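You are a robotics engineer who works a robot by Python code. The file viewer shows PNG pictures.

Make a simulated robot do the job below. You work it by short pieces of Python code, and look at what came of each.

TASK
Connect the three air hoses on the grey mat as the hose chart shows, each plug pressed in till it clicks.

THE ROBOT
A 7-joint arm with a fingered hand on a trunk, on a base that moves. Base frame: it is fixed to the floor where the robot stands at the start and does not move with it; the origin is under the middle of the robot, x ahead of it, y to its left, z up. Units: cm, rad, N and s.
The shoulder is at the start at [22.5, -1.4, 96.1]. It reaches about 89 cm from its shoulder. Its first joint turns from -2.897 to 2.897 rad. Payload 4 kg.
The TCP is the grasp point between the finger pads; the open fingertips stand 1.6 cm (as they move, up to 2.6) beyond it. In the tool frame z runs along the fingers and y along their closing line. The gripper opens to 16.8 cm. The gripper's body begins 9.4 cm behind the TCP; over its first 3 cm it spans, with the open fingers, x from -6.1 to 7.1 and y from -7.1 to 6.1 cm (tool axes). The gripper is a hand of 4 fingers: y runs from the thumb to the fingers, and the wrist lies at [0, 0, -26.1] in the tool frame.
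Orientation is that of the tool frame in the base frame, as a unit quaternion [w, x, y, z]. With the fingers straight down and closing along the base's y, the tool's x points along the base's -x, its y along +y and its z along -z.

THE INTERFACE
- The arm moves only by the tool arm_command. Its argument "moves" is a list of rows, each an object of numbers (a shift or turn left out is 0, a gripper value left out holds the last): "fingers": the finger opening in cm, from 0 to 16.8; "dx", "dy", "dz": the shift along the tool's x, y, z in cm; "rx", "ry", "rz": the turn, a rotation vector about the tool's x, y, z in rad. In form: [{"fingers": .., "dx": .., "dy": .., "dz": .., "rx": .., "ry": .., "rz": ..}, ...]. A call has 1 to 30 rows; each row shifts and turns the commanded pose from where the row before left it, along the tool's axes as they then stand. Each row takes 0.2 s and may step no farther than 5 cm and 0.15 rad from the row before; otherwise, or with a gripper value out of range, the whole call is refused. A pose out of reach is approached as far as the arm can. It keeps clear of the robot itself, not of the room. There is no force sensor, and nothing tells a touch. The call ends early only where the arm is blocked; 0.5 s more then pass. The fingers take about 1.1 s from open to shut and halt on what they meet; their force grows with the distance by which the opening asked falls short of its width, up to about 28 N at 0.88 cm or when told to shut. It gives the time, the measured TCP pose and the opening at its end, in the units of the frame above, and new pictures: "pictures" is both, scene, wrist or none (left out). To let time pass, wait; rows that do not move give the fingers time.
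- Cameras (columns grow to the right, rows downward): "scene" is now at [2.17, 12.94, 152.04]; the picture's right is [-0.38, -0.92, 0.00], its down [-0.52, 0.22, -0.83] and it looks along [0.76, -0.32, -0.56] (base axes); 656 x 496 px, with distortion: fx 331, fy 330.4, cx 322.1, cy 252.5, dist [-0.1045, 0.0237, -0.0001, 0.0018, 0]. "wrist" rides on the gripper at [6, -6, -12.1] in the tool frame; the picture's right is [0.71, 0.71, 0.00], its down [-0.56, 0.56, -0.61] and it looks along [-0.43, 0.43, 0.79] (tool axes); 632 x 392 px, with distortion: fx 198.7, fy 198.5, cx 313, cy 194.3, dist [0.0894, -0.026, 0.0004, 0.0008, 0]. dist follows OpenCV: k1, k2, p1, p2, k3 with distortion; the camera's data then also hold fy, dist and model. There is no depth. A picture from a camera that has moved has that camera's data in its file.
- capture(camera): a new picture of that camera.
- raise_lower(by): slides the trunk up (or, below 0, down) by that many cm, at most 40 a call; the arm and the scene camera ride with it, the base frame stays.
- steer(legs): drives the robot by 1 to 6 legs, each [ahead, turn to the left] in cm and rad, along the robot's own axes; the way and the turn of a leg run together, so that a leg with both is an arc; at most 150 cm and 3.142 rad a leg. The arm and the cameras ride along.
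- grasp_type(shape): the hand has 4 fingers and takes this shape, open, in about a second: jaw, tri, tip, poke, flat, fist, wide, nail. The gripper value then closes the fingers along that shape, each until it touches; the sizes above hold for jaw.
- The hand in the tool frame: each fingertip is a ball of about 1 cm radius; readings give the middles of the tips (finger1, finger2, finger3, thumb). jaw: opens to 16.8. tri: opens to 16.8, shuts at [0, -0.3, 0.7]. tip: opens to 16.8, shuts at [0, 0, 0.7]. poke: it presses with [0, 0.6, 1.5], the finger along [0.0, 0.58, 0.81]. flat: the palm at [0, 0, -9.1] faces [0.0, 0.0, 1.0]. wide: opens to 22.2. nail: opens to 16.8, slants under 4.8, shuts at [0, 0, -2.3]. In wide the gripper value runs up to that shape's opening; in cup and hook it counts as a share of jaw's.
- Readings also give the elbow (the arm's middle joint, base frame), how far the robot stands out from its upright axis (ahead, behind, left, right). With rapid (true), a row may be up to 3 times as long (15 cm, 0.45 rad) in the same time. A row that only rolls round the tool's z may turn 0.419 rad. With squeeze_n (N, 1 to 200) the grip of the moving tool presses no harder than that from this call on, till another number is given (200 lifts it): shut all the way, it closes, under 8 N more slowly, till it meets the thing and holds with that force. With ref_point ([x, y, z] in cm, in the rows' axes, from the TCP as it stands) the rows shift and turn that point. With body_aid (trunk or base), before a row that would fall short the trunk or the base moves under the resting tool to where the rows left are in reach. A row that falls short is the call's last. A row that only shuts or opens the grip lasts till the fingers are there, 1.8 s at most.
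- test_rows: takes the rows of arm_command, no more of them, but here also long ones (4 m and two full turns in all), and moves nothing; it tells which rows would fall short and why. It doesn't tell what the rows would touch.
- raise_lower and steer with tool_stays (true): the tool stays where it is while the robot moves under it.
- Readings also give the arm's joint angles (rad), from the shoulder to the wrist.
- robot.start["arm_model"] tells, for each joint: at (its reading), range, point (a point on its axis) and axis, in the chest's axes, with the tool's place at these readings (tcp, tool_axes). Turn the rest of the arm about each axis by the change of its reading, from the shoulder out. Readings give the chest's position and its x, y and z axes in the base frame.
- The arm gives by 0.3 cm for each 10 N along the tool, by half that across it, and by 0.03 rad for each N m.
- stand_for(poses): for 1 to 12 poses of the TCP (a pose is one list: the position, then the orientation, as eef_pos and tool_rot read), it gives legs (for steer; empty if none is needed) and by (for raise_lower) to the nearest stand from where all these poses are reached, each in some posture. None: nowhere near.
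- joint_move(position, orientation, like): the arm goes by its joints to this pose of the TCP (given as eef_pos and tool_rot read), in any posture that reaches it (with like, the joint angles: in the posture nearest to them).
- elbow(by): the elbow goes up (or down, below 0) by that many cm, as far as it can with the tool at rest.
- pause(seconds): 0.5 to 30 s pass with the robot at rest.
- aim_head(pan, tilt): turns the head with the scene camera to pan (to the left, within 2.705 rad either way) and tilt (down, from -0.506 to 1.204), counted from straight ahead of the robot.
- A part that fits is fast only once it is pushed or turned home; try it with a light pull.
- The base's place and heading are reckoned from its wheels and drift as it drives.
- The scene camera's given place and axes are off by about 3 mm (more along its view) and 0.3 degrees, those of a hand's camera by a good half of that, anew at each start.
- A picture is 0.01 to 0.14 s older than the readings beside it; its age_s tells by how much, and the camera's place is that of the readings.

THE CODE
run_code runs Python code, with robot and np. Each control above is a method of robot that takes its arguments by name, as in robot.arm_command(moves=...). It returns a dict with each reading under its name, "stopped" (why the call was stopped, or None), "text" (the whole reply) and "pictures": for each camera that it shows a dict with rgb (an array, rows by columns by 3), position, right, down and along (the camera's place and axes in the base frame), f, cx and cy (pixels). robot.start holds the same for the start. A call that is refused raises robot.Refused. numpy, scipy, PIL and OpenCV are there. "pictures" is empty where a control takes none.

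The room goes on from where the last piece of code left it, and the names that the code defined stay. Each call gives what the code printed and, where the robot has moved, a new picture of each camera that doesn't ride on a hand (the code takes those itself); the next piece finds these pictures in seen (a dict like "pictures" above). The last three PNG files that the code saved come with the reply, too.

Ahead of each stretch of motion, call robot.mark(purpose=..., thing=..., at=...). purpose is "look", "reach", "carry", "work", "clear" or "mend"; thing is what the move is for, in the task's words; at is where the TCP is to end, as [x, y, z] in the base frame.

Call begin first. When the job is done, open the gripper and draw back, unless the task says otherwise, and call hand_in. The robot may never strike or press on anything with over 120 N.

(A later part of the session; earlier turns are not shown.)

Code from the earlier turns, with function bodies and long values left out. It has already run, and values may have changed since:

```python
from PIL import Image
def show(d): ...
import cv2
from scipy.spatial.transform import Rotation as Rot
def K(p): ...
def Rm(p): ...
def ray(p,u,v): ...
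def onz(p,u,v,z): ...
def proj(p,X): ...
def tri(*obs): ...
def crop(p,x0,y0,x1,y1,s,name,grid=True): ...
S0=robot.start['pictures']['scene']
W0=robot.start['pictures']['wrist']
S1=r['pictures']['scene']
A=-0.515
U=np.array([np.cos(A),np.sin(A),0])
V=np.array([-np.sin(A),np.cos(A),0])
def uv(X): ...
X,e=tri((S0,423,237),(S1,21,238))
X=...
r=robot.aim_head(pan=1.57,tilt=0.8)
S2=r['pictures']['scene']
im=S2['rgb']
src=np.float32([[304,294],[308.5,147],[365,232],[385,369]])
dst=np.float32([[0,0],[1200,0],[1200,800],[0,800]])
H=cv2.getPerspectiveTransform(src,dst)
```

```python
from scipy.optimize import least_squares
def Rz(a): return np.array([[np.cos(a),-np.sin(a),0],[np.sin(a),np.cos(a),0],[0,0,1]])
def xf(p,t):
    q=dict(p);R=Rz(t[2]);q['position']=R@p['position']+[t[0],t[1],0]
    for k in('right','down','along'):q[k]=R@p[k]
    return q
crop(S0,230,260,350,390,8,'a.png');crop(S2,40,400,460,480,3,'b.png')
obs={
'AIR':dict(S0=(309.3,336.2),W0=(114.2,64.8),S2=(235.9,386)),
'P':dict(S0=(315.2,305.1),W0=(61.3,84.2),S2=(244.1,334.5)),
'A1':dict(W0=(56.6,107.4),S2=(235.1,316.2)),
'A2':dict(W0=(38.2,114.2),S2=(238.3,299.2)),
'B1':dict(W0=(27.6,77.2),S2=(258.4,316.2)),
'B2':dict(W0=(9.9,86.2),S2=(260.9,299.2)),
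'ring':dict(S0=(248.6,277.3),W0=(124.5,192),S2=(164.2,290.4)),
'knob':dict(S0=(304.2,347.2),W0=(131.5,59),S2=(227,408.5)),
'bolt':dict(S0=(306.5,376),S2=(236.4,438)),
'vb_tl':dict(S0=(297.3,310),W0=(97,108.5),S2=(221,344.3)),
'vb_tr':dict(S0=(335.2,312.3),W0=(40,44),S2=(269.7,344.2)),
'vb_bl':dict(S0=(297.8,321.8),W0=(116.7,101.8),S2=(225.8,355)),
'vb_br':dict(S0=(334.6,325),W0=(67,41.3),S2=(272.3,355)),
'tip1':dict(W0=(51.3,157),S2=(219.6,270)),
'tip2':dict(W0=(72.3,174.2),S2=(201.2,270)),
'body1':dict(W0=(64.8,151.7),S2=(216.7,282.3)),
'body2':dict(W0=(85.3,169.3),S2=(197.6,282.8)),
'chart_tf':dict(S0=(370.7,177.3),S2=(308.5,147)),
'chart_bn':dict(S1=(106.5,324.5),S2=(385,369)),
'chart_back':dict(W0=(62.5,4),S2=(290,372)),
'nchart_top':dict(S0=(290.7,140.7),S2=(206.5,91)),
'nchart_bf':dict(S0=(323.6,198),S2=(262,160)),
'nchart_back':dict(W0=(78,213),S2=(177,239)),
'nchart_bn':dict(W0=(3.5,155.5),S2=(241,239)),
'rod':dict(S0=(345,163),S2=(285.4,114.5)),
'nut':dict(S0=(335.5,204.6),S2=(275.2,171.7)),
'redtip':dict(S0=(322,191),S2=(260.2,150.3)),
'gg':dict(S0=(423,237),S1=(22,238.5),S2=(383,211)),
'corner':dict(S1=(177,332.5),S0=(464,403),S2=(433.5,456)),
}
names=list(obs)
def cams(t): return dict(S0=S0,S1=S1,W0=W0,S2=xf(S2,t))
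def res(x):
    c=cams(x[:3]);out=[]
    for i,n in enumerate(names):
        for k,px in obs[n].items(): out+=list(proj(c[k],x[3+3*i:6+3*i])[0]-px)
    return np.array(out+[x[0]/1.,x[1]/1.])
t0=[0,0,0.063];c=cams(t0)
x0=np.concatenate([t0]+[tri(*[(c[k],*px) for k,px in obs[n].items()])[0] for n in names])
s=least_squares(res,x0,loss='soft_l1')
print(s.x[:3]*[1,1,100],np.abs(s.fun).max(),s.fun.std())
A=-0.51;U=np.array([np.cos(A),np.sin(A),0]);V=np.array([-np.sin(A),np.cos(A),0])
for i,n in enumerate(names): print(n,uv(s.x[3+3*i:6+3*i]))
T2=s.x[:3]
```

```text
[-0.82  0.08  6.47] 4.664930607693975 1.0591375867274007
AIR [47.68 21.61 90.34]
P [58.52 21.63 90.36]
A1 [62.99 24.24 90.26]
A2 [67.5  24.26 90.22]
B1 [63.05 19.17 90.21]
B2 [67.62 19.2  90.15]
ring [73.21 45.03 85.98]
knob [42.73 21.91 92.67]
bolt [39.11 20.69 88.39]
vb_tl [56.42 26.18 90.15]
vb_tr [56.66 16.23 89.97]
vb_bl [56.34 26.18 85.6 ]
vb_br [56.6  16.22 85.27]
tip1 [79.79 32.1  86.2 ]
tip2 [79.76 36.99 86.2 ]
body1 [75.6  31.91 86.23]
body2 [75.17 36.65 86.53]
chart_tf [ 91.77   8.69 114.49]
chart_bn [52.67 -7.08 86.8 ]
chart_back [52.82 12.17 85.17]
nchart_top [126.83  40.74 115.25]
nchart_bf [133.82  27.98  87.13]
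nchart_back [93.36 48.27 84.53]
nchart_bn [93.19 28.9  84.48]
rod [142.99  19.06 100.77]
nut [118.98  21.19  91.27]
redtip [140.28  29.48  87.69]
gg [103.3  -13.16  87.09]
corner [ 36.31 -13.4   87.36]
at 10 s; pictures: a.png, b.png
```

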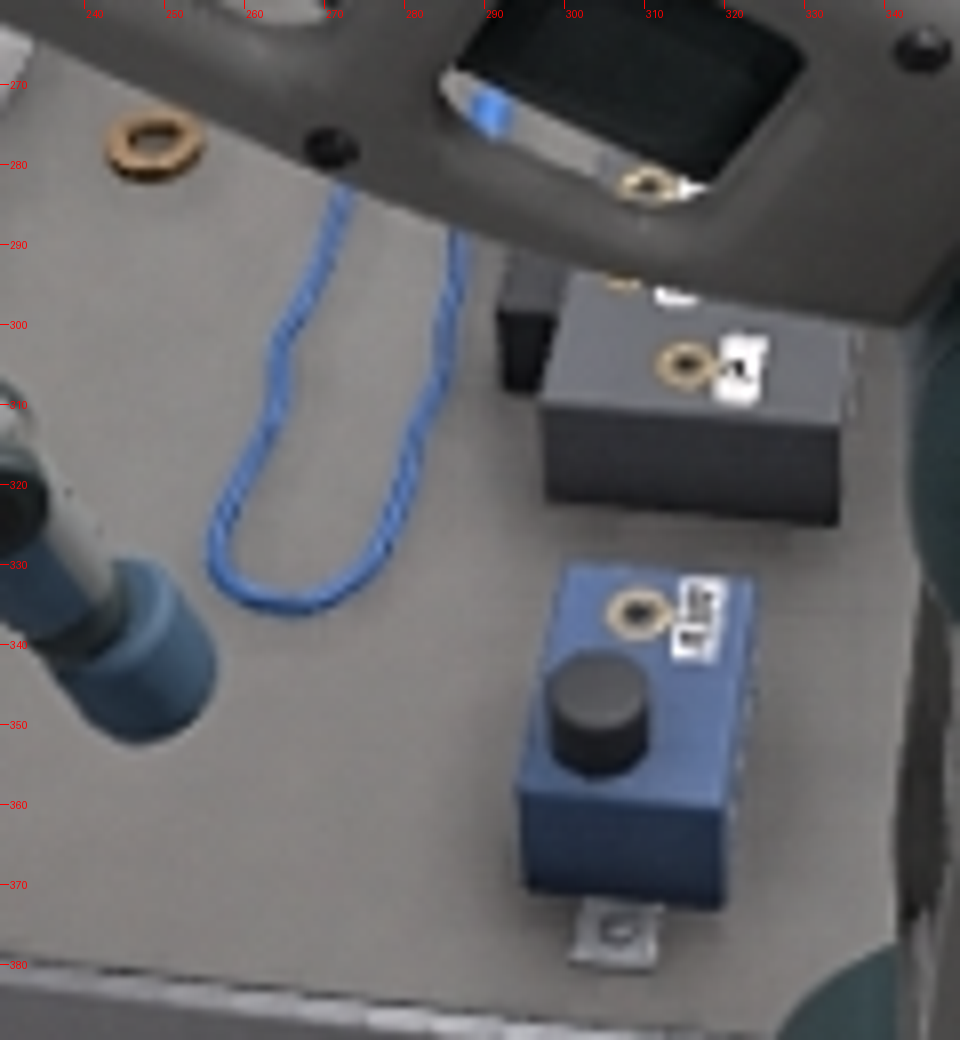

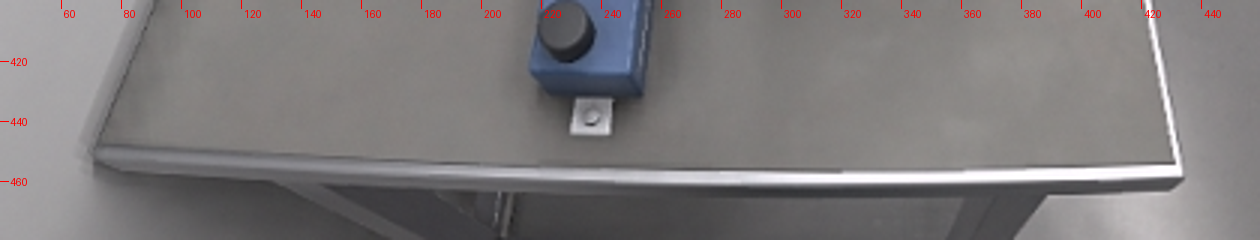

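```python
AM=robot.start['arm_model']
q0=np.array(AM['at']);PT=np.array(AM['point']);AX=np.array(AM['axis']);AX/=np.linalg.norm(AX,axis=1)[:,None]
RG=np.array(AM['range']);TCP0=np.array(AM['tcp']);RT0=np.array(AM['tool_axes']).T
def fk(q):
    R=np.eye(3);t=np.zeros(3);pts=[]
    for i in range(7):
        pts.append(R@PT[i]+t)
        Ri=Rot.from_rotvec(AX[i]*(q[i]-q0[i])).as_matrix()
        t=t+R@(PT[i]-Ri@PT[i]);R=R@Ri
    return R@TCP0+t,R@RT0,np.array(pts)
def ik(p,R,q1,seed=None):
    best=None
    seeds=[seed] if seed is not None else [[q1,-q1,0.6,1.2,0,0.6,j] for j in(-2,0,2)]+[[q1,-q1,0.6,1.2,s,1.2,j] for j in(-2,0,2) for s in(-1,1)]
    for sd in seeds:
        def f(x):
            P,RR,_=fk(np.r_[q1,x]);return np.r_[P-p,20*Rot.from_matrix(RR@R.T).as_rotvec()]
        s=least_squares(f,np.clip(np.array(sd[1:],float),RG[1:,0]+1e-3,RG[1:,1]-1e-3),bounds=(RG[1:,0],RG[1:,1]),max_nfev=40)
        if s.cost<1e-3: return np.r_[q1,s.x]
    return None
UP=np.array([0,0,1.])
E_T=np.array([1,-1,0])/2**.5;W_T=np.array([1,1,0])/2**.5;Z_T=np.array([0,0,1.])
BT=np.stack([E_T,W_T,Z_T],1)   # (e,w,z) in tool axes
def toolR(e,z): return np.stack([e,np.cross(z,e),z],1)@BT.T
def pickR(az,th):
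    d=np.array([np.cos(az),np.sin(az),0]);return toolR(np.cos(th)*d+np.sin(th)*UP,np.sin(th)*d-np.cos(th)*UP)
def insR(az,th):   # az: heading of the fingers; th: angle of plug axis from e
    h=np.array([np.cos(az),np.sin(az),0]);return toolR(-np.cos(th)*UP-np.sin(th)*h,-np.sin(th)*UP+np.cos(th)*h)
def segd(p0,p1,a,b):
    s=np.linspace(0,1,40)[:,None];P=p0+s*(p1-p0);ab=b-a
    t=np.clip((P-a)@ab/(ab@ab),0,1)[:,None];return np.linalg.norm(P-a-t*ab,axis=1).min()
th=np.radians(40)
poses={'pick1':([76,32,87.5],pickR(0,th)),'pick2':([76,37,87.5],pickR(0,th)),'AIR':([47.7,21.6,93],insR(np.radians(-70),th)),'P':([58.5,21.6,93],insR(np.radians(-70),th))}
for (u0,v0,h) in [(10,15,0),(8,0,0),(3,6,29),(3,8,45),(3,8,65),(8,8,90)]:
    Rb=Rz(np.radians(h));o=np.array([u0,v0,104.2]);print('stand',u0,v0,h)
    piv=o+Rb@[-6,16.3,47]
    for n,(p,R) in poses.items():
        for q1 in(-0.6,0,0.6):
            q=ik(Rb.T@(np.array(p)-o),Rb.T@R,q1)
            if q is None: print('  ',n,q1,None);continue
            pts=fk(q)[2]@Rb.T+o;tg=np.array(p)-[0,0,3];d=tg-piv;d[2]=0;cam=piv+8.3*d/np.linalg.norm(d)
            print('  ',n,q1,q,'sight',round(min(segd(cam,tg,pts[2],pts[3]),segd(cam,tg,pts[3],pts[5])),1),'wrist',pts[5])
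```

```text
stand 10 15 0
   pick1 -0.6 [-0.6   0.3   0.28  2.23  0.19 -0.04  2.6 ] sight 3.8 wrist [ 59.24  32.01 107.48]
   pick1 0 [ 0.   -0.66  0.33  2.17  0.41  0.05  2.87] sight 3.8 wrist [ 59.24  32.01 107.48]
   pick1 0.6 [ 0.6  -1.42  0.57  1.78  0.51  0.24  2.91] sight 3.7 wrist [ 59.24  32.01 107.48]
   pick2 -0.6 [-0.6   0.13  0.34  2.15  0.3   0.01  2.73] sight 3.9 wrist [ 59.24  37.01 107.48]
   pick2 0 [ 0.   -0.79  0.42  2.03  0.48  0.14  2.94] sight 3.9 wrist [ 59.24  37.01 107.48]
   pick2 0.6 [ 0.6  -1.51  0.69  1.57  0.57  0.35  2.92] sight 3.5 wrist [ 59.24  37.01 107.48]
   AIR -0.6 None
   AIR 0 [ 0.   -1.5   0.24  2.34  1.06  1.21  1.05] sight 4.8 wrist [ 40.86  40.38 109.76]
   AIR 0.6 None
   P -0.6 [-0.6  -0.28  0.26  2.32  1.1   0.73  0.6 ] sight 3.9 wrist [ 51.66  40.38 109.76]
   P 0 [ 0.   -1.15  0.42  2.08  1.23  0.97  0.64] sight 1.7 wrist [ 51.66  40.38 109.76]
   P 0.6 None
stand 8 0 0
   pick1 -0.6 [-0.6  -0.1   0.54  1.83  0.44  0.19  2.85] sight 3.5 wrist [ 59.24  32.01 107.48]
   pick1 0 [ 0.   -0.94  0.69  1.58  0.58  0.35  2.94] sight 3.6 wrist [ 59.24  32.01 107.48]
   pick1 0.6 [ 0.6  -1.62  1.15  0.71  0.79  0.69  2.68] sight 1.7 wrist [ 59.24  32.01 107.48]
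   pick2 -0.6 [-0.6  -0.21  0.64  1.65  0.5   0.29  2.88] sight 2.8 wrist [ 59.24  37.01 107.48]
   pick2 0 [ 0.   -1.01  0.84  1.31  0.66  0.48  2.9 ] sight 2.7 wrist [ 59.24  37.01 107.48]
   pick2 0.6 None
   AIR -0.6 [-0.6  -0.79  0.51  1.96  1.34  1.16  0.68] sight 0.8 wrist [ 40.86  40.38 109.76]
   AIR 0 None
   AIR 0.6 None
   P -0.6 None
   P 0 None
   P 0.6 None
stand 3 6 29
   pick1 -0.6 [-0.6   0.9   0.69  1.54  0.14  0.22  2.49] sight 2.8 wrist [ 59.24  32.01 107.48]
   pick1 0 [0.   0.06 0.54 1.8  0.28 0.14 2.67] sight 2.3 wrist [ 59.24  32.01 107.48]
   pick1 0.6 [ 0.6  -0.79  0.65  1.63  0.44  0.26  2.8 ] sight 6.0 wrist [ 59.24  32.01 107.48]
   pick2 -0.6 [-0.6   0.77  0.74  1.46  0.22  0.27  2.55] sight 2.5 wrist [ 59.24  37.01 107.48]
   pick2 0 [ 0.   -0.06  0.62  1.68  0.36  0.21  2.73] sight 2.8 wrist [ 59.24  37.01 107.48]
   pick2 0.6 [ 0.6  -0.89  0.76  1.43  0.51  0.37  2.82] sight 5.1 wrist [ 59.24  37.01 107.48]
   AIR -0.6 [-0.6   0.3   0.35  2.18  1.12  0.71  0.51] sight 9.8 wrist [ 40.86  40.38 109.76]
   AIR 0 [ 0.   -0.64  0.35  2.2   1.17  0.95  0.7 ] sight 2.8 wrist [ 40.86  40.38 109.76]
   AIR 0.6 None
   P -0.6 [-0.6   0.5   0.65  1.64  1.21  0.66  0.16] sight 12.0 wrist [ 51.66  40.38 109.76]
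   P 0 [ 0.   -0.37  0.6   1.77  1.29  0.81  0.33] sight 5.7 wrist [ 51.66  40.38 109.76]
   P 0.6 None
stand 3 8 45
   pick1 -0.6 [-0.6   1.31  0.87  1.21  0.05  0.36  2.4 ] sight 5.6 wrist [ 59.24  32.01 107.48]
   pick1 0 [0.   0.56 0.59 1.72 0.14 0.14 2.51] sight 3.3 wrist [ 59.24  32.01 107.48]
   pick1 0.6 [ 0.6  -0.31  0.55  1.8   0.32  0.15  2.7 ] sight 3.1 wrist [ 59.24  32.01 107.48]
   pick2 -0.6 [-0.6   1.19  0.9   1.16  0.13  0.39  2.45] sight 5.8 wrist [ 59.24  37.01 107.48]
   pick2 0 [0.   0.43 0.63 1.65 0.23 0.19 2.59] sight 2.9 wrist [ 59.24  37.01 107.48]
   pick2 0.6 [ 0.6  -0.43  0.62  1.67  0.39  0.23  2.76] sight 3.4 wrist [ 59.24  37.01 107.48]
   AIR -0.6 [-0.6   0.81  0.42  2.05  1.08  0.56  0.34] sight 15.1 wrist [ 40.86  40.38 109.76]
   AIR 0 [ 0.   -0.1   0.27  2.31  1.1   0.74  0.61] sight 9.0 wrist [ 40.86  40.38 109.76]
   AIR 0.6 [ 0.6  -1.01  0.38  2.15  1.2   1.    0.7 ] sight 1.6 wrist [ 40.86  40.38 109.76]
   P -0.6 [-0.6   0.95  0.77  1.42  1.18  0.6  -0.02] sight 17.0 wrist [ 51.66  40.38 109.76]
   P 0 [0.   0.13 0.55 1.83 1.17 0.66 0.27] sight 11.3 wrist [ 51.66  40.38 109.76]
   P 0.6 [ 0.6  -0.74  0.62  1.74  1.33  0.85  0.32] sight 4.7 wrist [ 51.66  40.38 109.76]
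stand 3 8 65
   pick1 -0.6 None
   pick1 0 [0.   1.05 0.78 1.38 0.06 0.29 2.4 ] sight 8.2 wrist [ 59.24  32.01 107.48]
   pick1 0.6 [0.6  0.25 0.58 1.74 0.18 0.14 2.55] sight 4.4 wrist [ 59.24  32.01 107.48]
   pick2 -0.6 None
   pick2 0 [0.   0.93 0.81 1.33 0.14 0.31 2.47] sight 8.4 wrist [ 59.24  37.01 107.48]
   pick2 0.6 [0.6  0.12 0.63 1.65 0.27 0.2  2.63] sight 3.6 wrist [ 59.24  37.01 107.48]
   AIR -0.6 [-0.6   1.29  0.62  1.68  1.11  0.55  0.11] sight 20.2 wrist [ 40.86  40.38 109.76]
   AIR 0 [0.   0.52 0.35 2.15 1.08 0.57 0.4 ] sight 16.4 wrist [ 40.86  40.38 109.76]
   AIR 0.6 [ 0.6  -0.43  0.29  2.28  1.12  0.8   0.64] sight 8.9 wrist [ 40.86  40.38 109.76]
   P -0.6 None
   P 0 [0.   0.67 0.68 1.58 1.15 0.59 0.07] sight 18.2 wrist [ 51.66  40.38 109.76]
   P 0.6 [ 0.6  -0.18  0.56  1.81  1.21  0.7   0.29] sight 11.6 wrist [ 51.66  40.38 109.76]
stand 8 8 90
   pick1 -0.6 None
   pick1 0 [0.   1.54 0.97 1.02 0.02 0.45 2.37] sight 9.3 wrist [ 59.24  32.01 107.48]
   pick1 0.6 [0.6  0.86 0.62 1.67 0.08 0.16 2.43] sight 9.6 wrist [ 59.24  32.01 107.48]
   pick2 -0.6 None
   pick2 0 [0.   1.43 0.99 0.98 0.1  0.47 2.42] sight 10.1 wrist [ 59.24  37.01 107.48]
   pick2 0.6 [0.6  0.72 0.65 1.62 0.16 0.19 2.52] sight 10.5 wrist [ 59.24  37.01 107.48]
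   AIR -0.6 [-0.6   1.72  0.82  1.32  1.22  0.62 -0.06] sight 23.2 wrist [ 40.86  40.38 109.76]
   AIR 0 [0.   1.09 0.45 1.98 1.06 0.52 0.26] sight 23.0 wrist [ 40.86  40.38 109.76]
   AIR 0.6 [0.6  0.23 0.24 2.34 1.07 0.63 0.54] sight 17.4 wrist [ 40.86  40.38 109.76]
   P -0.6 None
   P 0 [ 0.    1.2   0.83  1.29  1.18  0.59 -0.11] sight 23.7 wrist [ 51.66  40.38 109.76]
   P 0.6 [0.6  0.43 0.53 1.84 1.12 0.58 0.23] sight 19.8 wrist [ 51.66  40.38 109.76]
at 10 s; pictures: none, as the robot has not moved
```

```python
from scipy.spatial.transform import Slerp
reg=np.array([*(Rz(-A)@[T2[0],T2[1],0])[:2],T2[2]-A])   # bench = Rz(reg[2])@odo + reg[:2]
def toW(p): return Rz(reg[2])@np.array(p,float)+[reg[0],reg[1],0]
def toO(p): return Rz(reg[2]).T@(np.array(p,float)-[reg[0],reg[1],0])
def camW(p): return xf(p,reg)
def q2R(q): return Rot.from_quat([q[1],q[2],q[3],q[0]]).as_matrix()
def R2q(R): x=Rot.from_matrix(R).as_quat();return [x[3],x[0],x[1],x[2]]
ST={}
def upd(r):
    ST.update({k:v for k,v in r.items() if k not in('pictures',)});return r
def pose(): return toW(ST['eef_pos']),Rz(reg[2])@q2R(ST['tool_rot'])
def mark(purpose,thing,at): robot.mark(purpose=purpose,thing=thing,at=[round(float(x),1) for x in toO(at)])
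def plan(wps,vmax=3.5,wmax=0.13,start=None,blend=0.0,ease=True):
    P=[start or pose()]+[(np.array(p,float),R) for p,R in wps]
    pos=[P[0][0]];rots=[Rot.from_matrix(P[0][1])];s=[0]
    for (p0,R0),(p1,R1) in zip(P,P[1:]):
        rv=Rot.from_matrix(R0.T@R1).as_rotvec();L=max(np.linalg.norm(p1-p0)/vmax,np.linalg.norm(rv)/wmax,1e-6)
        n=max(2,int(L*10));s0=s[-1]
        for t in np.linspace(0,1,n+1)[1:]:
            pos.append(p0+t*(p1-p0));rots.append(Rot.from_matrix(R0)*Rot.from_rotvec(t*rv));s.append(s0+t*L)
    s=np.array(s);pos=np.array(pos);sl=Slerp(s,Rot.concatenate(rots));L=s[-1]
    n=max(1,int(np.ceil(L+(1.4 if ease and L>1.5 else 0))))
    w=np.ones(n)
    if ease and n>=3: w[0]=w[-1]=0.45
    if ease and n>=6: w[1]=w[-2]=0.85
    ss=np.clip(np.cumsum(w)/w.sum()*L,0,L)
    out=[]
    for x in ss:
        b=min(blend,x,L-x);xs=np.clip(np.linspace(x-b,x+b,9),0,L)
        out.append((np.array([np.interp(xs,s,pos[:,k]).mean() for k in range(3)]),sl(xs).mean().as_matrix()))
    return [P[0]]+out
def rows_of(path,fingers=None):
    rows=[];n=len(path)-1
    for i,((p0,R0),(p1,R1)) in enumerate(zip(path,path[1:])):
        d=R0.T@(p1-p0);rv=Rot.from_matrix(R0.T@R1).as_rotvec()
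        row=dict(dx=d[0],dy=d[1],dz=d[2],rx=rv[0],ry=rv[1],rz=rv[2])
        if fingers is not None: row['fingers']=fingers(i,n) if callable(fingers) else fingers
        rows.append({k:round(float(v),4) for k,v in row.items()})
    return rows
def status():
    p,R=pose();B=R@BT
    print('t',ST['time_s'],'tcp',p,'z',B[:,2],'e',B[:,0],'w',ST['gripper_width'],'q',ST['joint angles'],'stop',ST['stopped'])
def tips(): return np.array(ST['fingertips'])@BT
def go(wps,fingers=None,pictures='both',test=False,**kw):
    ak={k:kw.pop(k) for k in('squeeze_n','body_aid') if k in kw}
    rows=rows_of(plan(wps,**kw),fingers)
    if test:
        print(len(rows),robot.test_rows(moves=rows[:30])['text']);return
    for i in range(0,len(rows),30):
        last=i+30>=len(rows)
        r=upd(robot.arm_command(moves=rows[i:i+30],**({'pictures':pictures} if last and pictures else {}),**ak))
        if r['stopped']: print(r['text']);break
    status();return r
upd(r);print(list(r.keys()));status()
print('base',toW([*ST['robot x, y, heading'][:2],0]),np.degrees(ST['robot x, y, heading'][2]+reg[2]))
c=toW([*ST['robot x, y, heading'][:2],0])
pT=c+Rz(np.radians(-90))@[50,-20,123];RT=pickR(np.radians(-140),th)
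go([(pT,RT)],fingers=5.5,test=True)
```

```text
['stopped', 'text', 'time_s', 'eef_pos', 'tool_rot', 'gripper_width', 'shape', 'fingertips', 'joint angles', 'elbow', 'trunk travel left (down, up)', 'robot x, y, heading', 'stands out', 'chest position', 'chest axes', 'head pan, tilt', 'pictures']
t 10.1 tcp [ 20.2  -32.86 118.01] z [-0.  0. -1.] e [-0.71  0.71  0.  ] w 16.81 q [0.087, -1.241, -0.175, 1.382, 0.0, 1.932, -0.417] stop None
base [-0.91 -0.25  0.  ] -90.14149938997548
15 every row is in reach
fingertips at the last pose, as now bent (base frame): [[-50.4, -25.0, 126.5], [-40.3, -23.8, 118.1], [-38.7, -36.8, 118.1], [-48.7, -38.1, 126.6]]
at 10 s; pictures: scene
```

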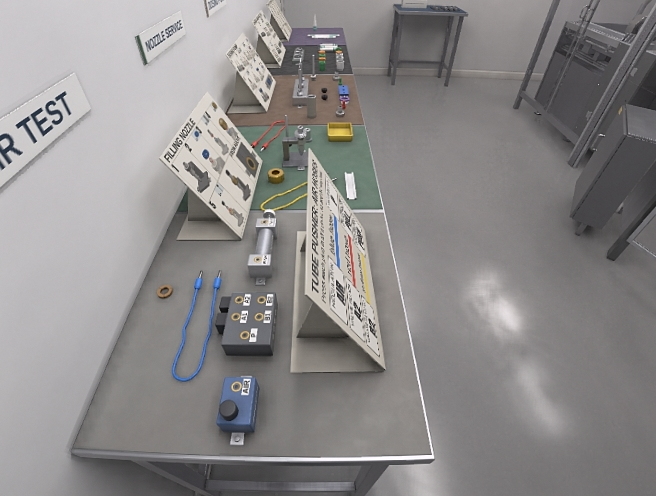

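```python
pT=c+Rz(np.radians(-90))@[50,-20,126]
def chestW():
    o=toW(ST['chest position']);return o,Rz(reg[2])@np.array(ST['chest axes']).T
def ikW(p,R,q1,seed=None):
    o,Rb=chestW();return ik(Rb.T@(np.array(p)-o),Rb.T@R,q1,seed)
q=ikW(pT,RT,-0.3,[-0.3,0.6,0.3,1.3,0.1,1.0,2.5]);print(q)
mark('reach','blue hose',pT)
r=upd(robot.joint_move(position=list(toO(pT)),orientation=R2q(Rz(reg[2]).T@RT),like=list(q)));status()
print(ST['stands out'],ST['trunk travel left (down, up)'])
```

```text
None
Traceback (most recent call last):
  File "code11", line 9, in <module>
    r=upd(robot.joint_move(position=list(toO(pT)),orientation=R2q(Rz(reg[2]).T@RT),like=list(q)));status()
                                                                                        ~~~~^^^
TypeError: 'NoneType' object is not iterable
at 10 s; pictures: none, as the robot has not moved
```

```python
print(chestW(),pT)
for q1 in(-0.6,-0.3,0,0.3,0.6):
    print(q1,ikW(pT,RT,q1,[q1,0.6-q1,0.3,1.3,0.1,1.0,2.5]),ikW(pT,RT,q1))
```

```text
(array([ -0.69,  -0.3 , 104.21]), array([[-0.,  1.,  0.],
       [-1., -0., -0.],
       [ 0., -0.,  1.]])) [-20.91 -50.25 126.  ]
-0.6 None [-0.6   1.6   0.22  0.67 -1.38  1.49 -2.65]
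-0.3 None None
0 None None
0.3 None None
0.6 None None
at 10 s; pictures: none, as the robot has not moved
```

```python
o,Rb=chestW()
P,R_,pts=fk(np.array(ST['joint angles']));print(Rb@P+o,pose()[0]);print(Rb@R_,pose()[1])
print(Rb.T@(pT-o),Rb.T@RT@BT)
P,R_,pts=fk(np.array([-0.6,1.6,0.22,0.67,-1.38,1.49,-2.65]));print(P,pts)
P,R_,pts=fk(np.array([-0.6,1.3,0.05,0.95,0,1.4,2.4]));print(P,R_@BT,pts)
```

```text
[ 20.23 -32.8  118.14] [ 20.2  -32.86 118.01]
[[ 0.  1.  0.]
 [ 1. -0. -0.]
 [-0.  0. -1.]] [[ 0.  1. -0.]
 [ 1. -0.  0.]
 [ 0. -0. -1.]]
[ 49.99 -20.13  21.79] [[ 0.49 -0.76  0.41]
 [-0.59 -0.64 -0.49]
 [ 0.64 -0.   -0.77]]
[ 49.87 -20.19  21.86] [[  6.    -0.01 -15.97]
 [ 19.7    9.37  -7.97]
 [ 19.7    9.37   0.01]
 [ 24.68   1.6   24.82]
 [ 32.35 -10.33  40.93]
 [ 39.13  -7.29  41.82]
 [ 42.01 -10.75  36.46]]
[ 53.86 -19.41  25.28] [[ 0.54 -0.67  0.52]
 [-0.51 -0.74 -0.44]
 [ 0.67 -0.03 -0.74]] [[  6.    -0.01 -15.97]
 [ 19.7    9.37  -7.97]
 [ 19.7    9.37   0.01]
 [ 23.45   6.21  26.02]
 [ 35.57  -4.    40.48]
 [ 40.39  -8.07  44.52]
 [ 44.01 -11.11  39.36]]
at 10 s; pictures: none, as the robot has not moved
```

```python
q=np.array([0,0.68,0.05,1.0,0,1.25,2.42])
P,R_,pts=fk(q);pT=Rb@P+o;RT=Rb@R_;print(pT,RT@BT)
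mark('reach','blue hose',pT)
r=upd(robot.joint_move(position=[float(x) for x in toO(pT)],orientation=[float(x) for x in R2q(Rz(reg[2]).T@RT)],like=[float(x) for x in q]));status()
print(ST['stands out'],ST['trunk travel left (down, up)'])
```

```text
[-30.61 -59.69 130.22] [[-0.47 -0.75 -0.47]
 [-0.48  0.66 -0.58]
 [ 0.74 -0.05 -0.67]]
t 13.6 tcp [-30.56 -59.68 130.24] z [-0.47 -0.58 -0.67] e [-0.47 -0.47  0.74] w 16.81 q [0.059, 0.541, 0.03, 1.018, 0.185, 1.248, 2.302] stop None
[68.8, 25.5, 28.6, 39.6] [-52.5, 6.5]
at 14 s; pictures: scene
```

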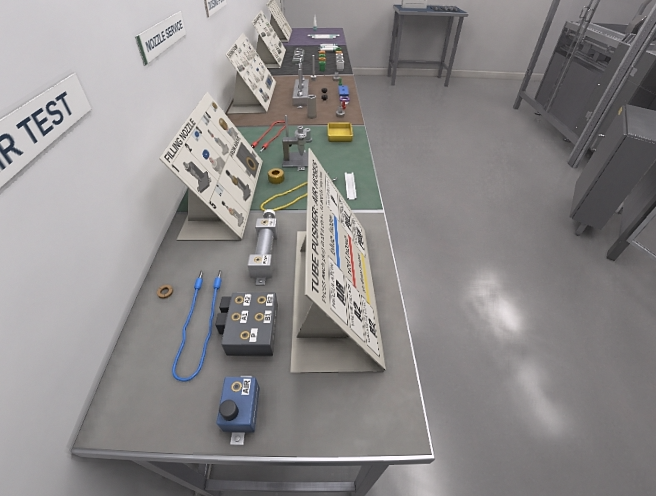

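```python
mark('reach','blue hose',[65,31,130])
r=upd(robot.steer(legs=[[0,2.443],[7,0]]));status()
print(ST['robot x, y, heading'])
r=upd(robot.aim_head(pan=-0.75,tilt=0.72))
S3=r['pictures']['scene'];W3=robot.capture(camera='wrist')['pictures']['wrist']
print(S3['position'],W3['position'])
crop(W3,0,0,632,392,2,'a.png')
```

```text
t 20.7 tcp [ 62.06  36.68 130.07] z [ 0.72  0.2  -0.67] e [0.66 0.12 0.74] w 16.81 q [0.056, 0.545, 0.031, 1.016, 0.188, 1.248, 2.295] stop None
[6.3, 2.47, 0.381]
[  2.64  12.42 151.03] [ 69.31  -2.62 144.67]
at 23 s; pictures: scene, a.png
```

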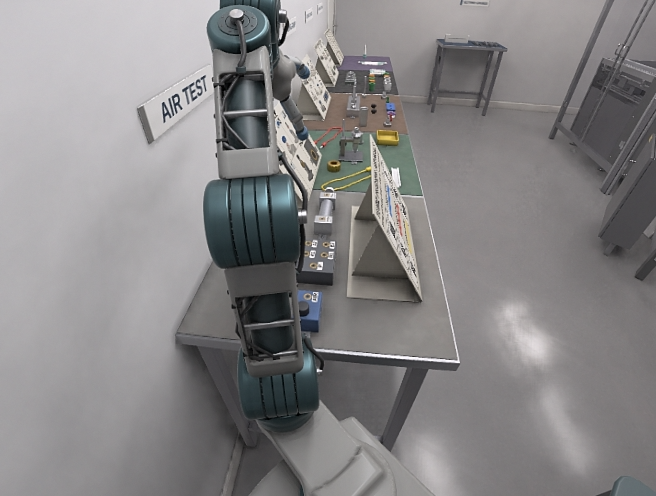

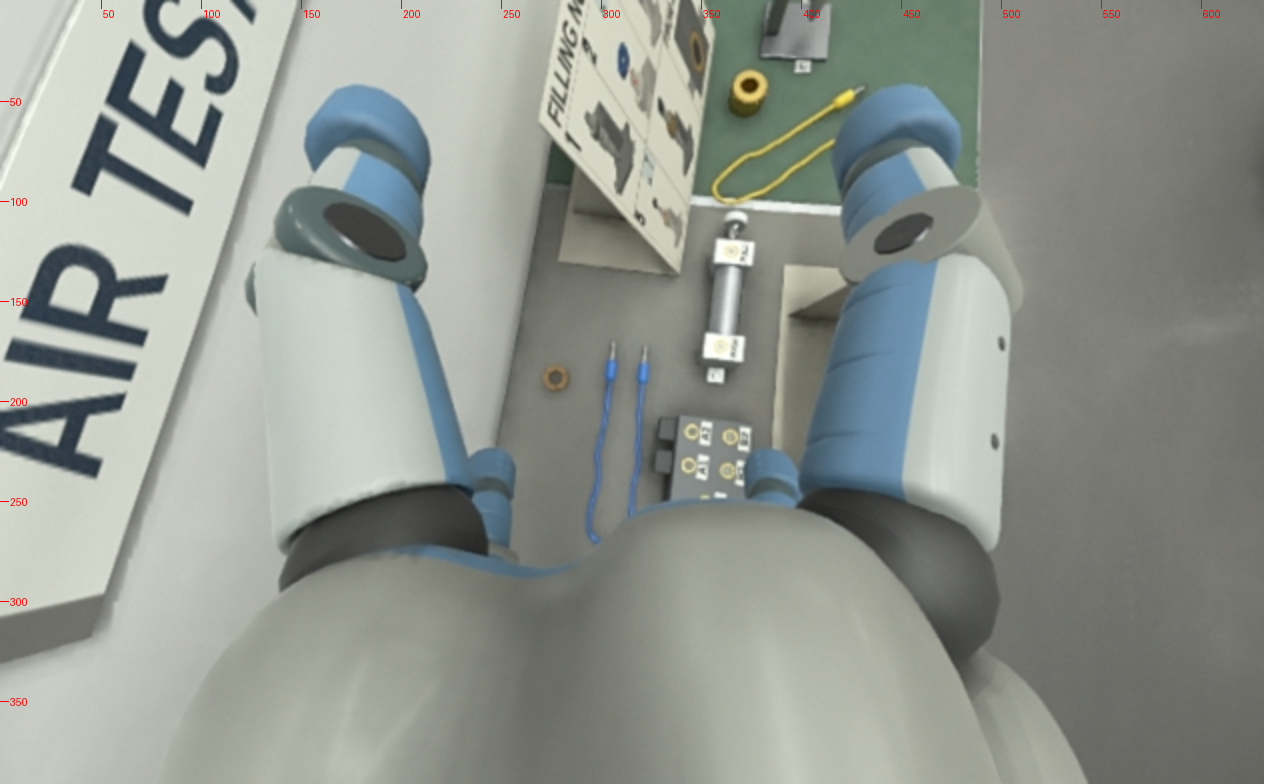

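```python
crop(W3,260,100,400,260,7,'a.png');crop(S3,290,180,370,340,7,'b.png')
LM={n:uv(s.x[3+3*i:6+3*i]) for i,n in enumerate(names)}
```

```text
at 23 s; pictures: a.png, b.png
```

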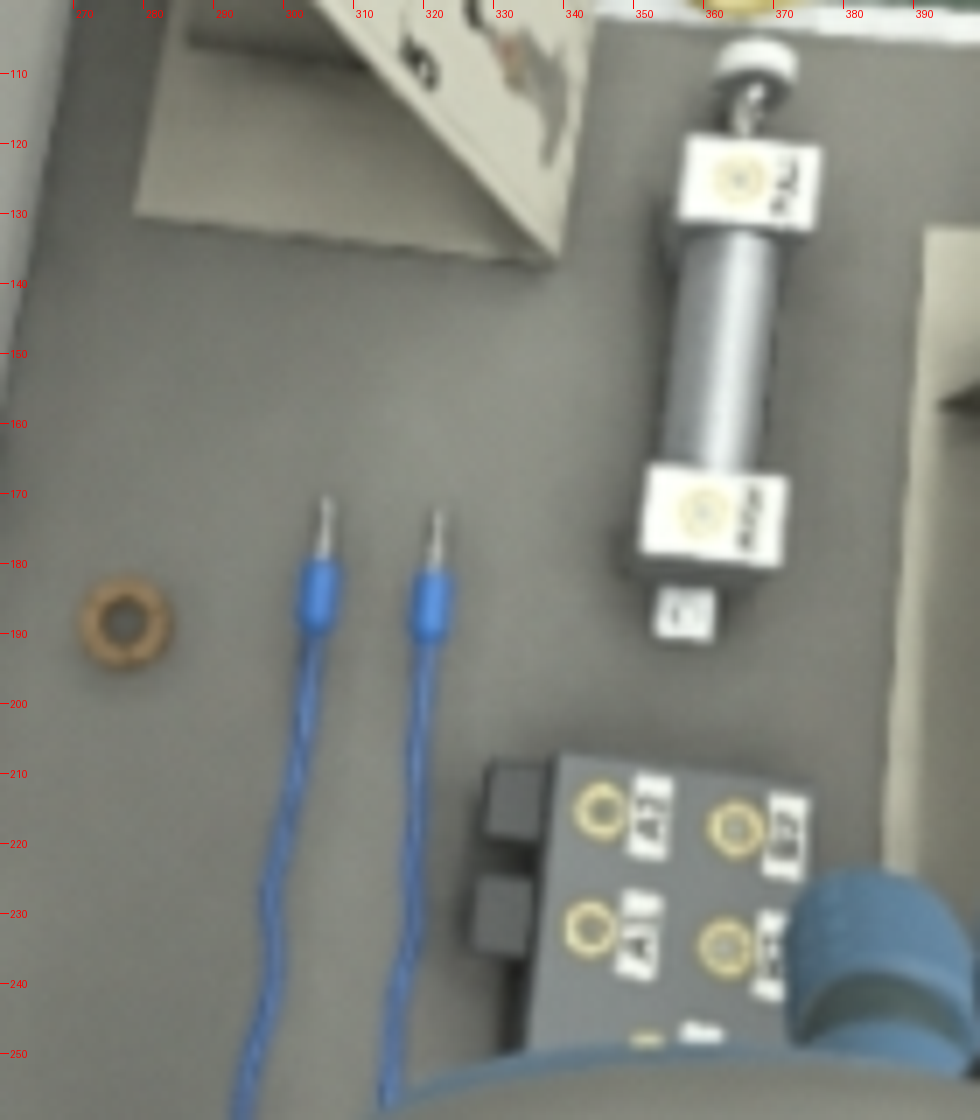

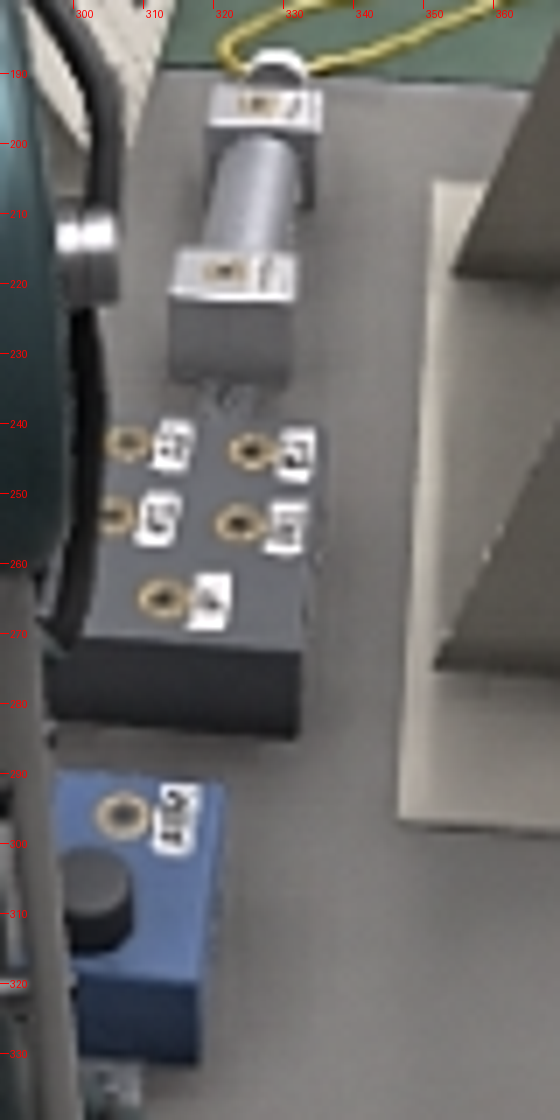

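```python
VIEW={'S0':(S0,'s',0),'S1':(S1,'s',0),'W0':(W0,'w',0),'S2':(S2,'s',1),'S3':(S3,'s',2),'W3':(W3,'w',2)}
OBS={n:dict(o) for n,o in obs.items() if n in('AIR','P','A1','A2','B1','B2','ring','knob','vb_tl','vb_tr','vb_bl','vb_br','chart_tf','nchart_top','rod','nut','chart_back','nchart_back','nchart_bn')}
def add(v,**kw):
    for n,px in kw.items(): OBS.setdefault(n,{})[v]=px
add('W3',A2=(345.4,215.3),B2=(364.6,217.9),A1=(343.9,232.1),B1=(363.2,234.9),PUSH=(360,172.7),PULL=(365.2,125),ring=(277.6,188.5),nchart_back=(278.6,130),nchart_bn=(339,137.5),nut=(374.5,43))
add('S3',A2=(307.8,242.7),B2=(325.5,243.9),A1=(305.7,253),B1=(323.8,254.3),P=(313,264.9),AIR=(307.2,295.9),PUSH=(321.7,218.2),PULL=(326.4,194.3),vb_tr=(332.6,272.2),vb_br=(332.2,285),chart_back=(346.2,296.5))
add('S2',PUSH=(257.2,259),PULL=(264,221.4))
REG={0:np.array([0,0,-A]),1:reg.copy(),2:reg+[0,0,-0.08]}
MC={'s':np.zeros(6),'w':np.zeros(6)}
def corr(p,m):
    q=dict(p);R=Rm(p);q['position']=p['position']+R@m[:3];R2=R@Rot.from_rotvec(m[3:]).as_matrix()
    q['right'],q['down'],q['along']=R2.T;return q
def fastproj(p,X):
    c=(np.atleast_2d(X)-p['position'])@Rm(p);x=c[:,0]/c[:,2];y=c[:,1]/c[:,2];k1,k2,p1,p2,k3=p['dist'];r2=x*x+y*y;f=1+k1*r2+k2*r2*r2
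    return np.stack([p['f']*(x*f+2*p1*x*y+p2*(r2+2*x*x))+p['cx'],p['fy']*(y*f+p1*(r2+2*y*y)+2*p2*x*y)+p['cy']],1)
def VW(v): p,k,st=VIEW[v];return xf(corr(p,MC[k]),REG[st])
FINE=('AIR','P','A1','A2','B1','B2','PUSH','PULL')
def BA(verbose=True):
    ns=[n for n in OBS if len(OBS[n])>1];sts=sorted(REG)
    for n in ns:
        if n not in LM: LM[n]=tri(*[(VW(v),*px) for v,px in OBS[n].items()])[0]
    x0=np.concatenate([MC['s'],MC['w']]+[REG[k] for k in sts]+[LM[n] for n in ns]);o=12+3*len(sts)
    per={v:[(i,OBS[n][v],0.35 if n in FINE else 1.2) for i,n in enumerate(ns) if v in OBS[n]] for v in VIEW}
    def f(x,raw=False):
        X=x[o:].reshape(-1,3);out=[];rr={}
        for v,l in per.items():
            if not l: continue
            p,k,st=VIEW[v];j=12+3*sts.index(st);c=xf(corr(p,x[:6] if k=='s' else x[6:12]),x[j:j+3])
            e=fastproj(c,X[[a[0] for a in l]])-np.array([a[1] for a in l]);rr[v]=e
            out.append((e/np.array([a[2] for a in l])[:,None]).ravel())
        if raw: return rr
        out+=[x[:6]/[.25,.25,.4,.004,.004,.004],x[6:12]/[.15,.15,.22,.0025,.0025,.0025],(x[12:15]-[0,0,-A])*1000]
        return np.concatenate(out)
    s_=least_squares(f,x0,loss='soft_l1',x_scale='jac');x=s_.x
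    MC['s']=x[:6];MC['w']=x[6:12]
    for j,k in enumerate(sts): REG[k]=x[12+3*j:15+3*j]
    for i,n in enumerate(ns): LM[n]=x[o+3*i:o+3*i+3]
    if verbose:
        print({v:round(float(np.sqrt((e**2).mean())),2) for v,e in f(x,True).items()})
        print('mounts',MC['s']*[1,1,1,57,57,57],MC['w']*[1,1,1,57,57,57]);print({k:v*[1,1,57.3] for k,v in REG.items()})
        for n in FINE: print(n,LM[n])
BA();reg=REG[2];status()
for n in('ring','vb_bl','vb_br','chart_back','nchart_back','nchart_bn','chart_tf','knob'):print(n,LM[n])
print('base',toW([*ST['robot x, y, heading'][:2],0]),np.degrees(ST['robot x, y, heading'][2]+reg[2]))
w=VW('W3')
for n,px in dict(tip1=(322.3,172.3),front1=(321.6,181),rear1=(320.8,191.7),tip2=(306.2,170.3),front2=(305.6,179.2),rear2=(304.6,190.2),wall=(262,130),wall2=(247,220)).items(): print(n,onz(w,*px,86.2))
```

```text
{'S0': 0.36, 'W0': 0.19, 'S2': 0.22, 'S3': 0.07, 'W3': 0.25}
mounts [-0.05  0.27 -0.16 -0.48 -0.03  0.02] [ 0.01  0.1  -0.   -0.05  0.   -0.12]
{0: array([ 0.  ,  0.  , 29.22]), 1: array([ 0.17, -0.06, 32.81]), 2: array([-0.04,  0.14, 27.57])}
AIR [47.7  21.75 90.4 ]
P [58.42 21.74 90.5 ]
A1 [62.84 24.37 90.5 ]
A2 [67.29 24.4  90.48]
B1 [62.85 19.34 90.51]
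B2 [67.32 19.36 90.49]
PUSH [79.61 21.78 90.38]
PULL [93.99 21.8  90.22]
t 23.2 tcp [ 65.8   31.06 130.25] z [ 0.73  0.13 -0.67] e [0.67 0.05 0.74] w 16.81 q [0.056, 0.545, 0.031, 1.016, 0.188, 1.248, 2.297] stop None
ring [73.02 45.04 85.97]
vb_bl [56.27 26.3  85.71]
vb_br [56.47 16.37 85.49]
chart_back [52.65 12.41 85.57]
nchart_back [92.35 48.03 85.15]
nchart_bn [91.95 28.86 85.25]
chart_tf [ 95.1    8.84 112.16]
knob [42.82 22.04 92.58]
base [4.39 5.22 0.  ] 49.40129950234045
tip1 [79.7  32.34 86.2 ]
front1 [76.97 32.2  86.2 ]
rear1 [73.67 32.   86.2 ]
tip2 [79.71 37.31 86.2 ]
front2 [76.91 37.09 86.2 ]
rear2 [73.5  36.89 86.2 ]
wall [91.05 53.19 86.2 ]
wall2 [62.44 52.42 86.2 ]
at 23 s; pictures: none, as the robot has not moved
```

```python
def shot(r,name,st):
    for c,k in(('wrist','w'),('scene','s')):
        if c in r['pictures']: VIEW[k.upper()+name]=(r['pictures'][c],k,st)
mark('reach','blue hose plug',[75,37,94])
wp=[([75,37,94],pickR(np.radians(2),th))]
go(wp,test=True)
r=go(wp,fingers=4.6,vmax=4.0);shot(r,'4',2)
print(tips())
crop(r['pictures']['wrist'],160,40,480,320,4,'a.png')
```

```text
13 every row is in reach
fingertips at the last pose, as now bent (base frame): [[85.7, -10.3, 97.6], [76.6, -6.0, 89.2], [82.2, 5.9, 89.2], [91.3, 1.5, 97.6]]
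t 25.9 tcp [74.99 37.01 93.88] z [ 0.64  0.03 -0.77] e [0.77 0.03 0.64] w 4.55 q [-0.009, 0.49, 0.483, 1.641, 0.229, 0.34, 2.546] stop None
[[ 2.19  2.14  0.63]
 [-2.23  2.11  0.57]
 [-2.18 -2.23  0.54]
 [ 2.27 -2.27  0.72]]
at 26 s; pictures: scene, a.png
```

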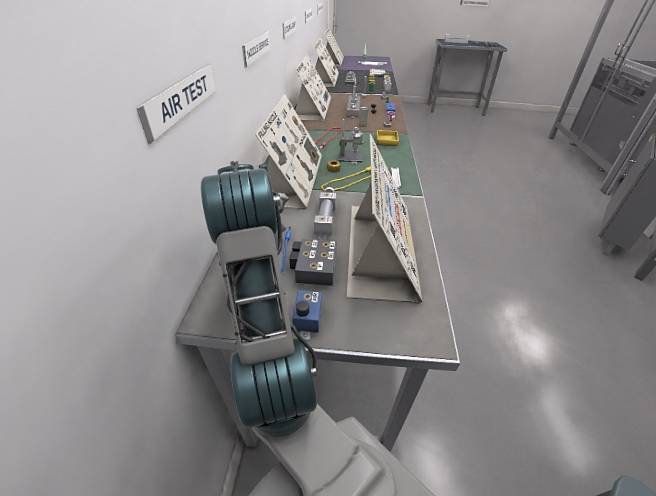

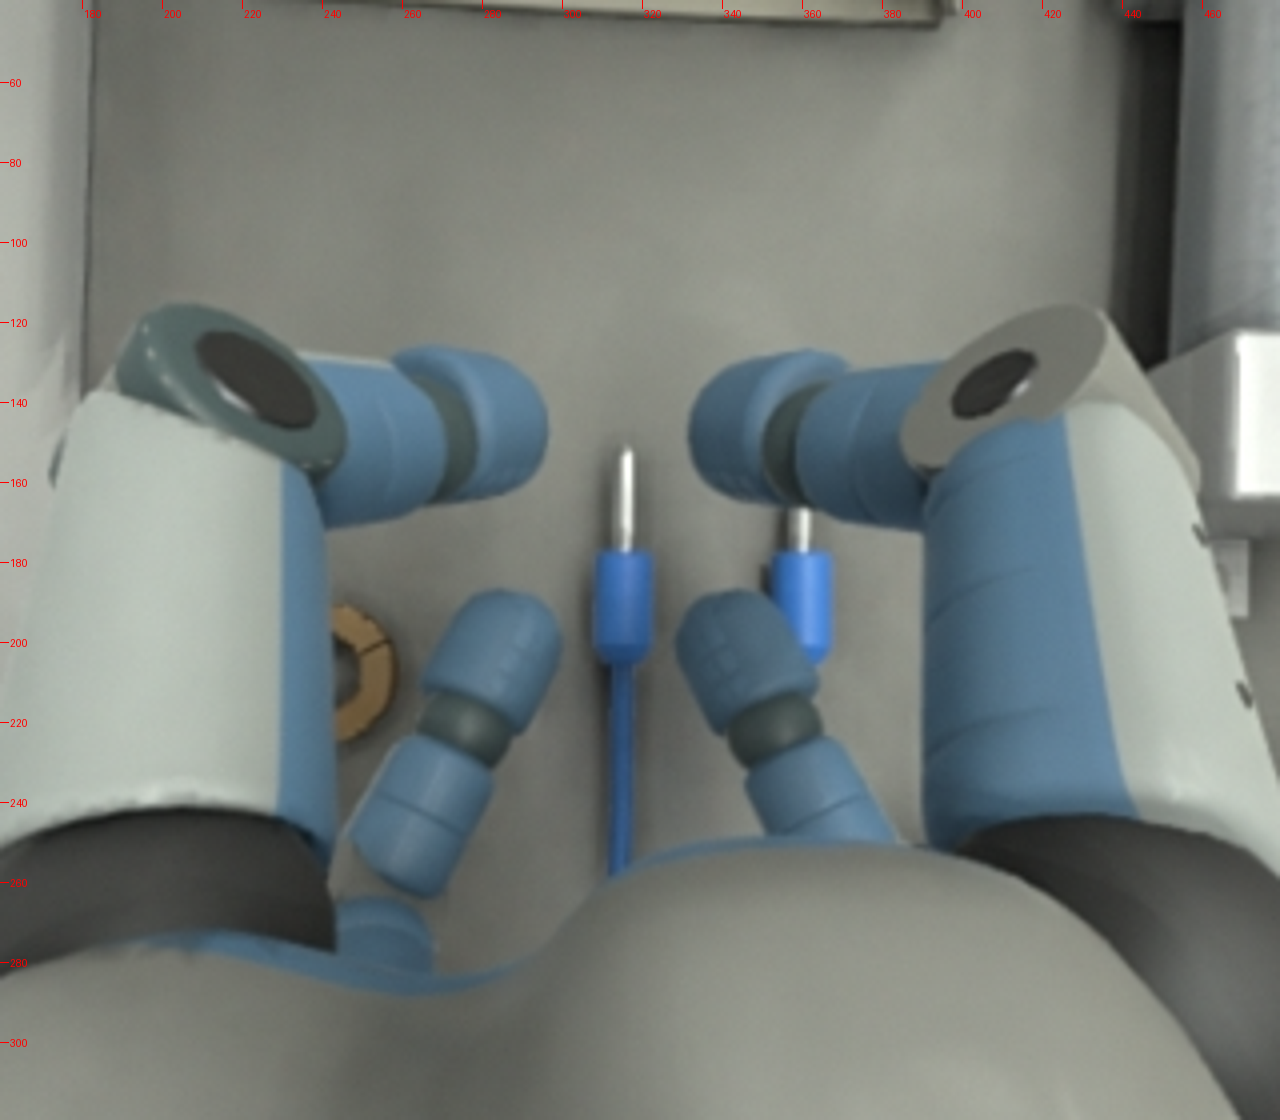

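```python
def camT(v=None):
    # wrist camera in (e,w,z) hand axes, from the present readings
    p,R=pose();B=R@BT;c=VW(v);q=dict(c);q['position']=B.T@(c['position']-p)
    for k in('right','down','along'):q[k]=B.T@c[k]
    return q
CT=camT('W4');print(CT['position'],CT['along'],CT['right'])
def onplane(c,u,v,n,d):
    o,r_=ray(c,u,v);n=np.array(n,float);return o+r_*(d-o@n)/(r_@n)
yT=BT.T@[0,1,0]
for n,px,d in [('f3 tip',(284.5,202),0),('f3 neck',(276,222),0),('f3 link',(268,237),0),('f3 end',(260,256),0),('f3 prox',(252,278),0),('f1 tip',(347,147),0),('f1 neck',(360,150),0),('f1 link',(385,151),0),('f1 disc',(408,135),-1.0),('f1 disc',(408,135),-0.8),('discA',(386,154),-1.0),('discB',(433,117),-1.0),('f1 base',(450,265),0)]:
    print(n,BT@onplane(CT,*px,yT,d))
w=VW('W4')
for n,px in dict(tip=(316.3,150.7),front=(315.8,177.3),rear=(315.1,205.5),l=(308.3,190),r=(323,190),hose=(314.2,250),front1=(360,177.3),rear1=(359,205.3)).items(): print(n,onz(w,*px,86.25))
crop(w,280,135,380,235,12,'a.png')
```

```text
[  8.39   0.02 -12.26] [-0.61 -0.    0.79] [0. 1. 0.]
f3 tip [-3.37 -0.    0.53]
f3 neck [-4.06  0.   -1.31]
f3 link [-4.75  0.   -2.38]
f3 end [-5.24 -0.   -3.78]
f3 prox [-5.54  0.   -5.25]
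f1 tip [3.38 0.   0.87]
f1 neck [ 4.13  0.   -0.74]
f1 link [ 5.29  0.   -2.62]
f1 disc [ 6.42 -1.   -4.32]
f1 disc [ 6.44 -0.8  -4.  ]
discA [ 5.38 -1.   -4.49]
discB [ 7.39 -1.   -4.35]
f1 base [ 5.1   0.   -9.11]
tip [79.33 36.82 86.25]
front [76.3  36.76 86.25]
rear [73.11 36.72 86.25]
l [74.83 37.55 86.25]
r [74.89 35.89 86.25]
hose [68.18 36.63 86.25]
front1 [76.48 31.79 86.25]
rear1 [73.33 31.81 86.25]
at 26 s; pictures: a.png
```

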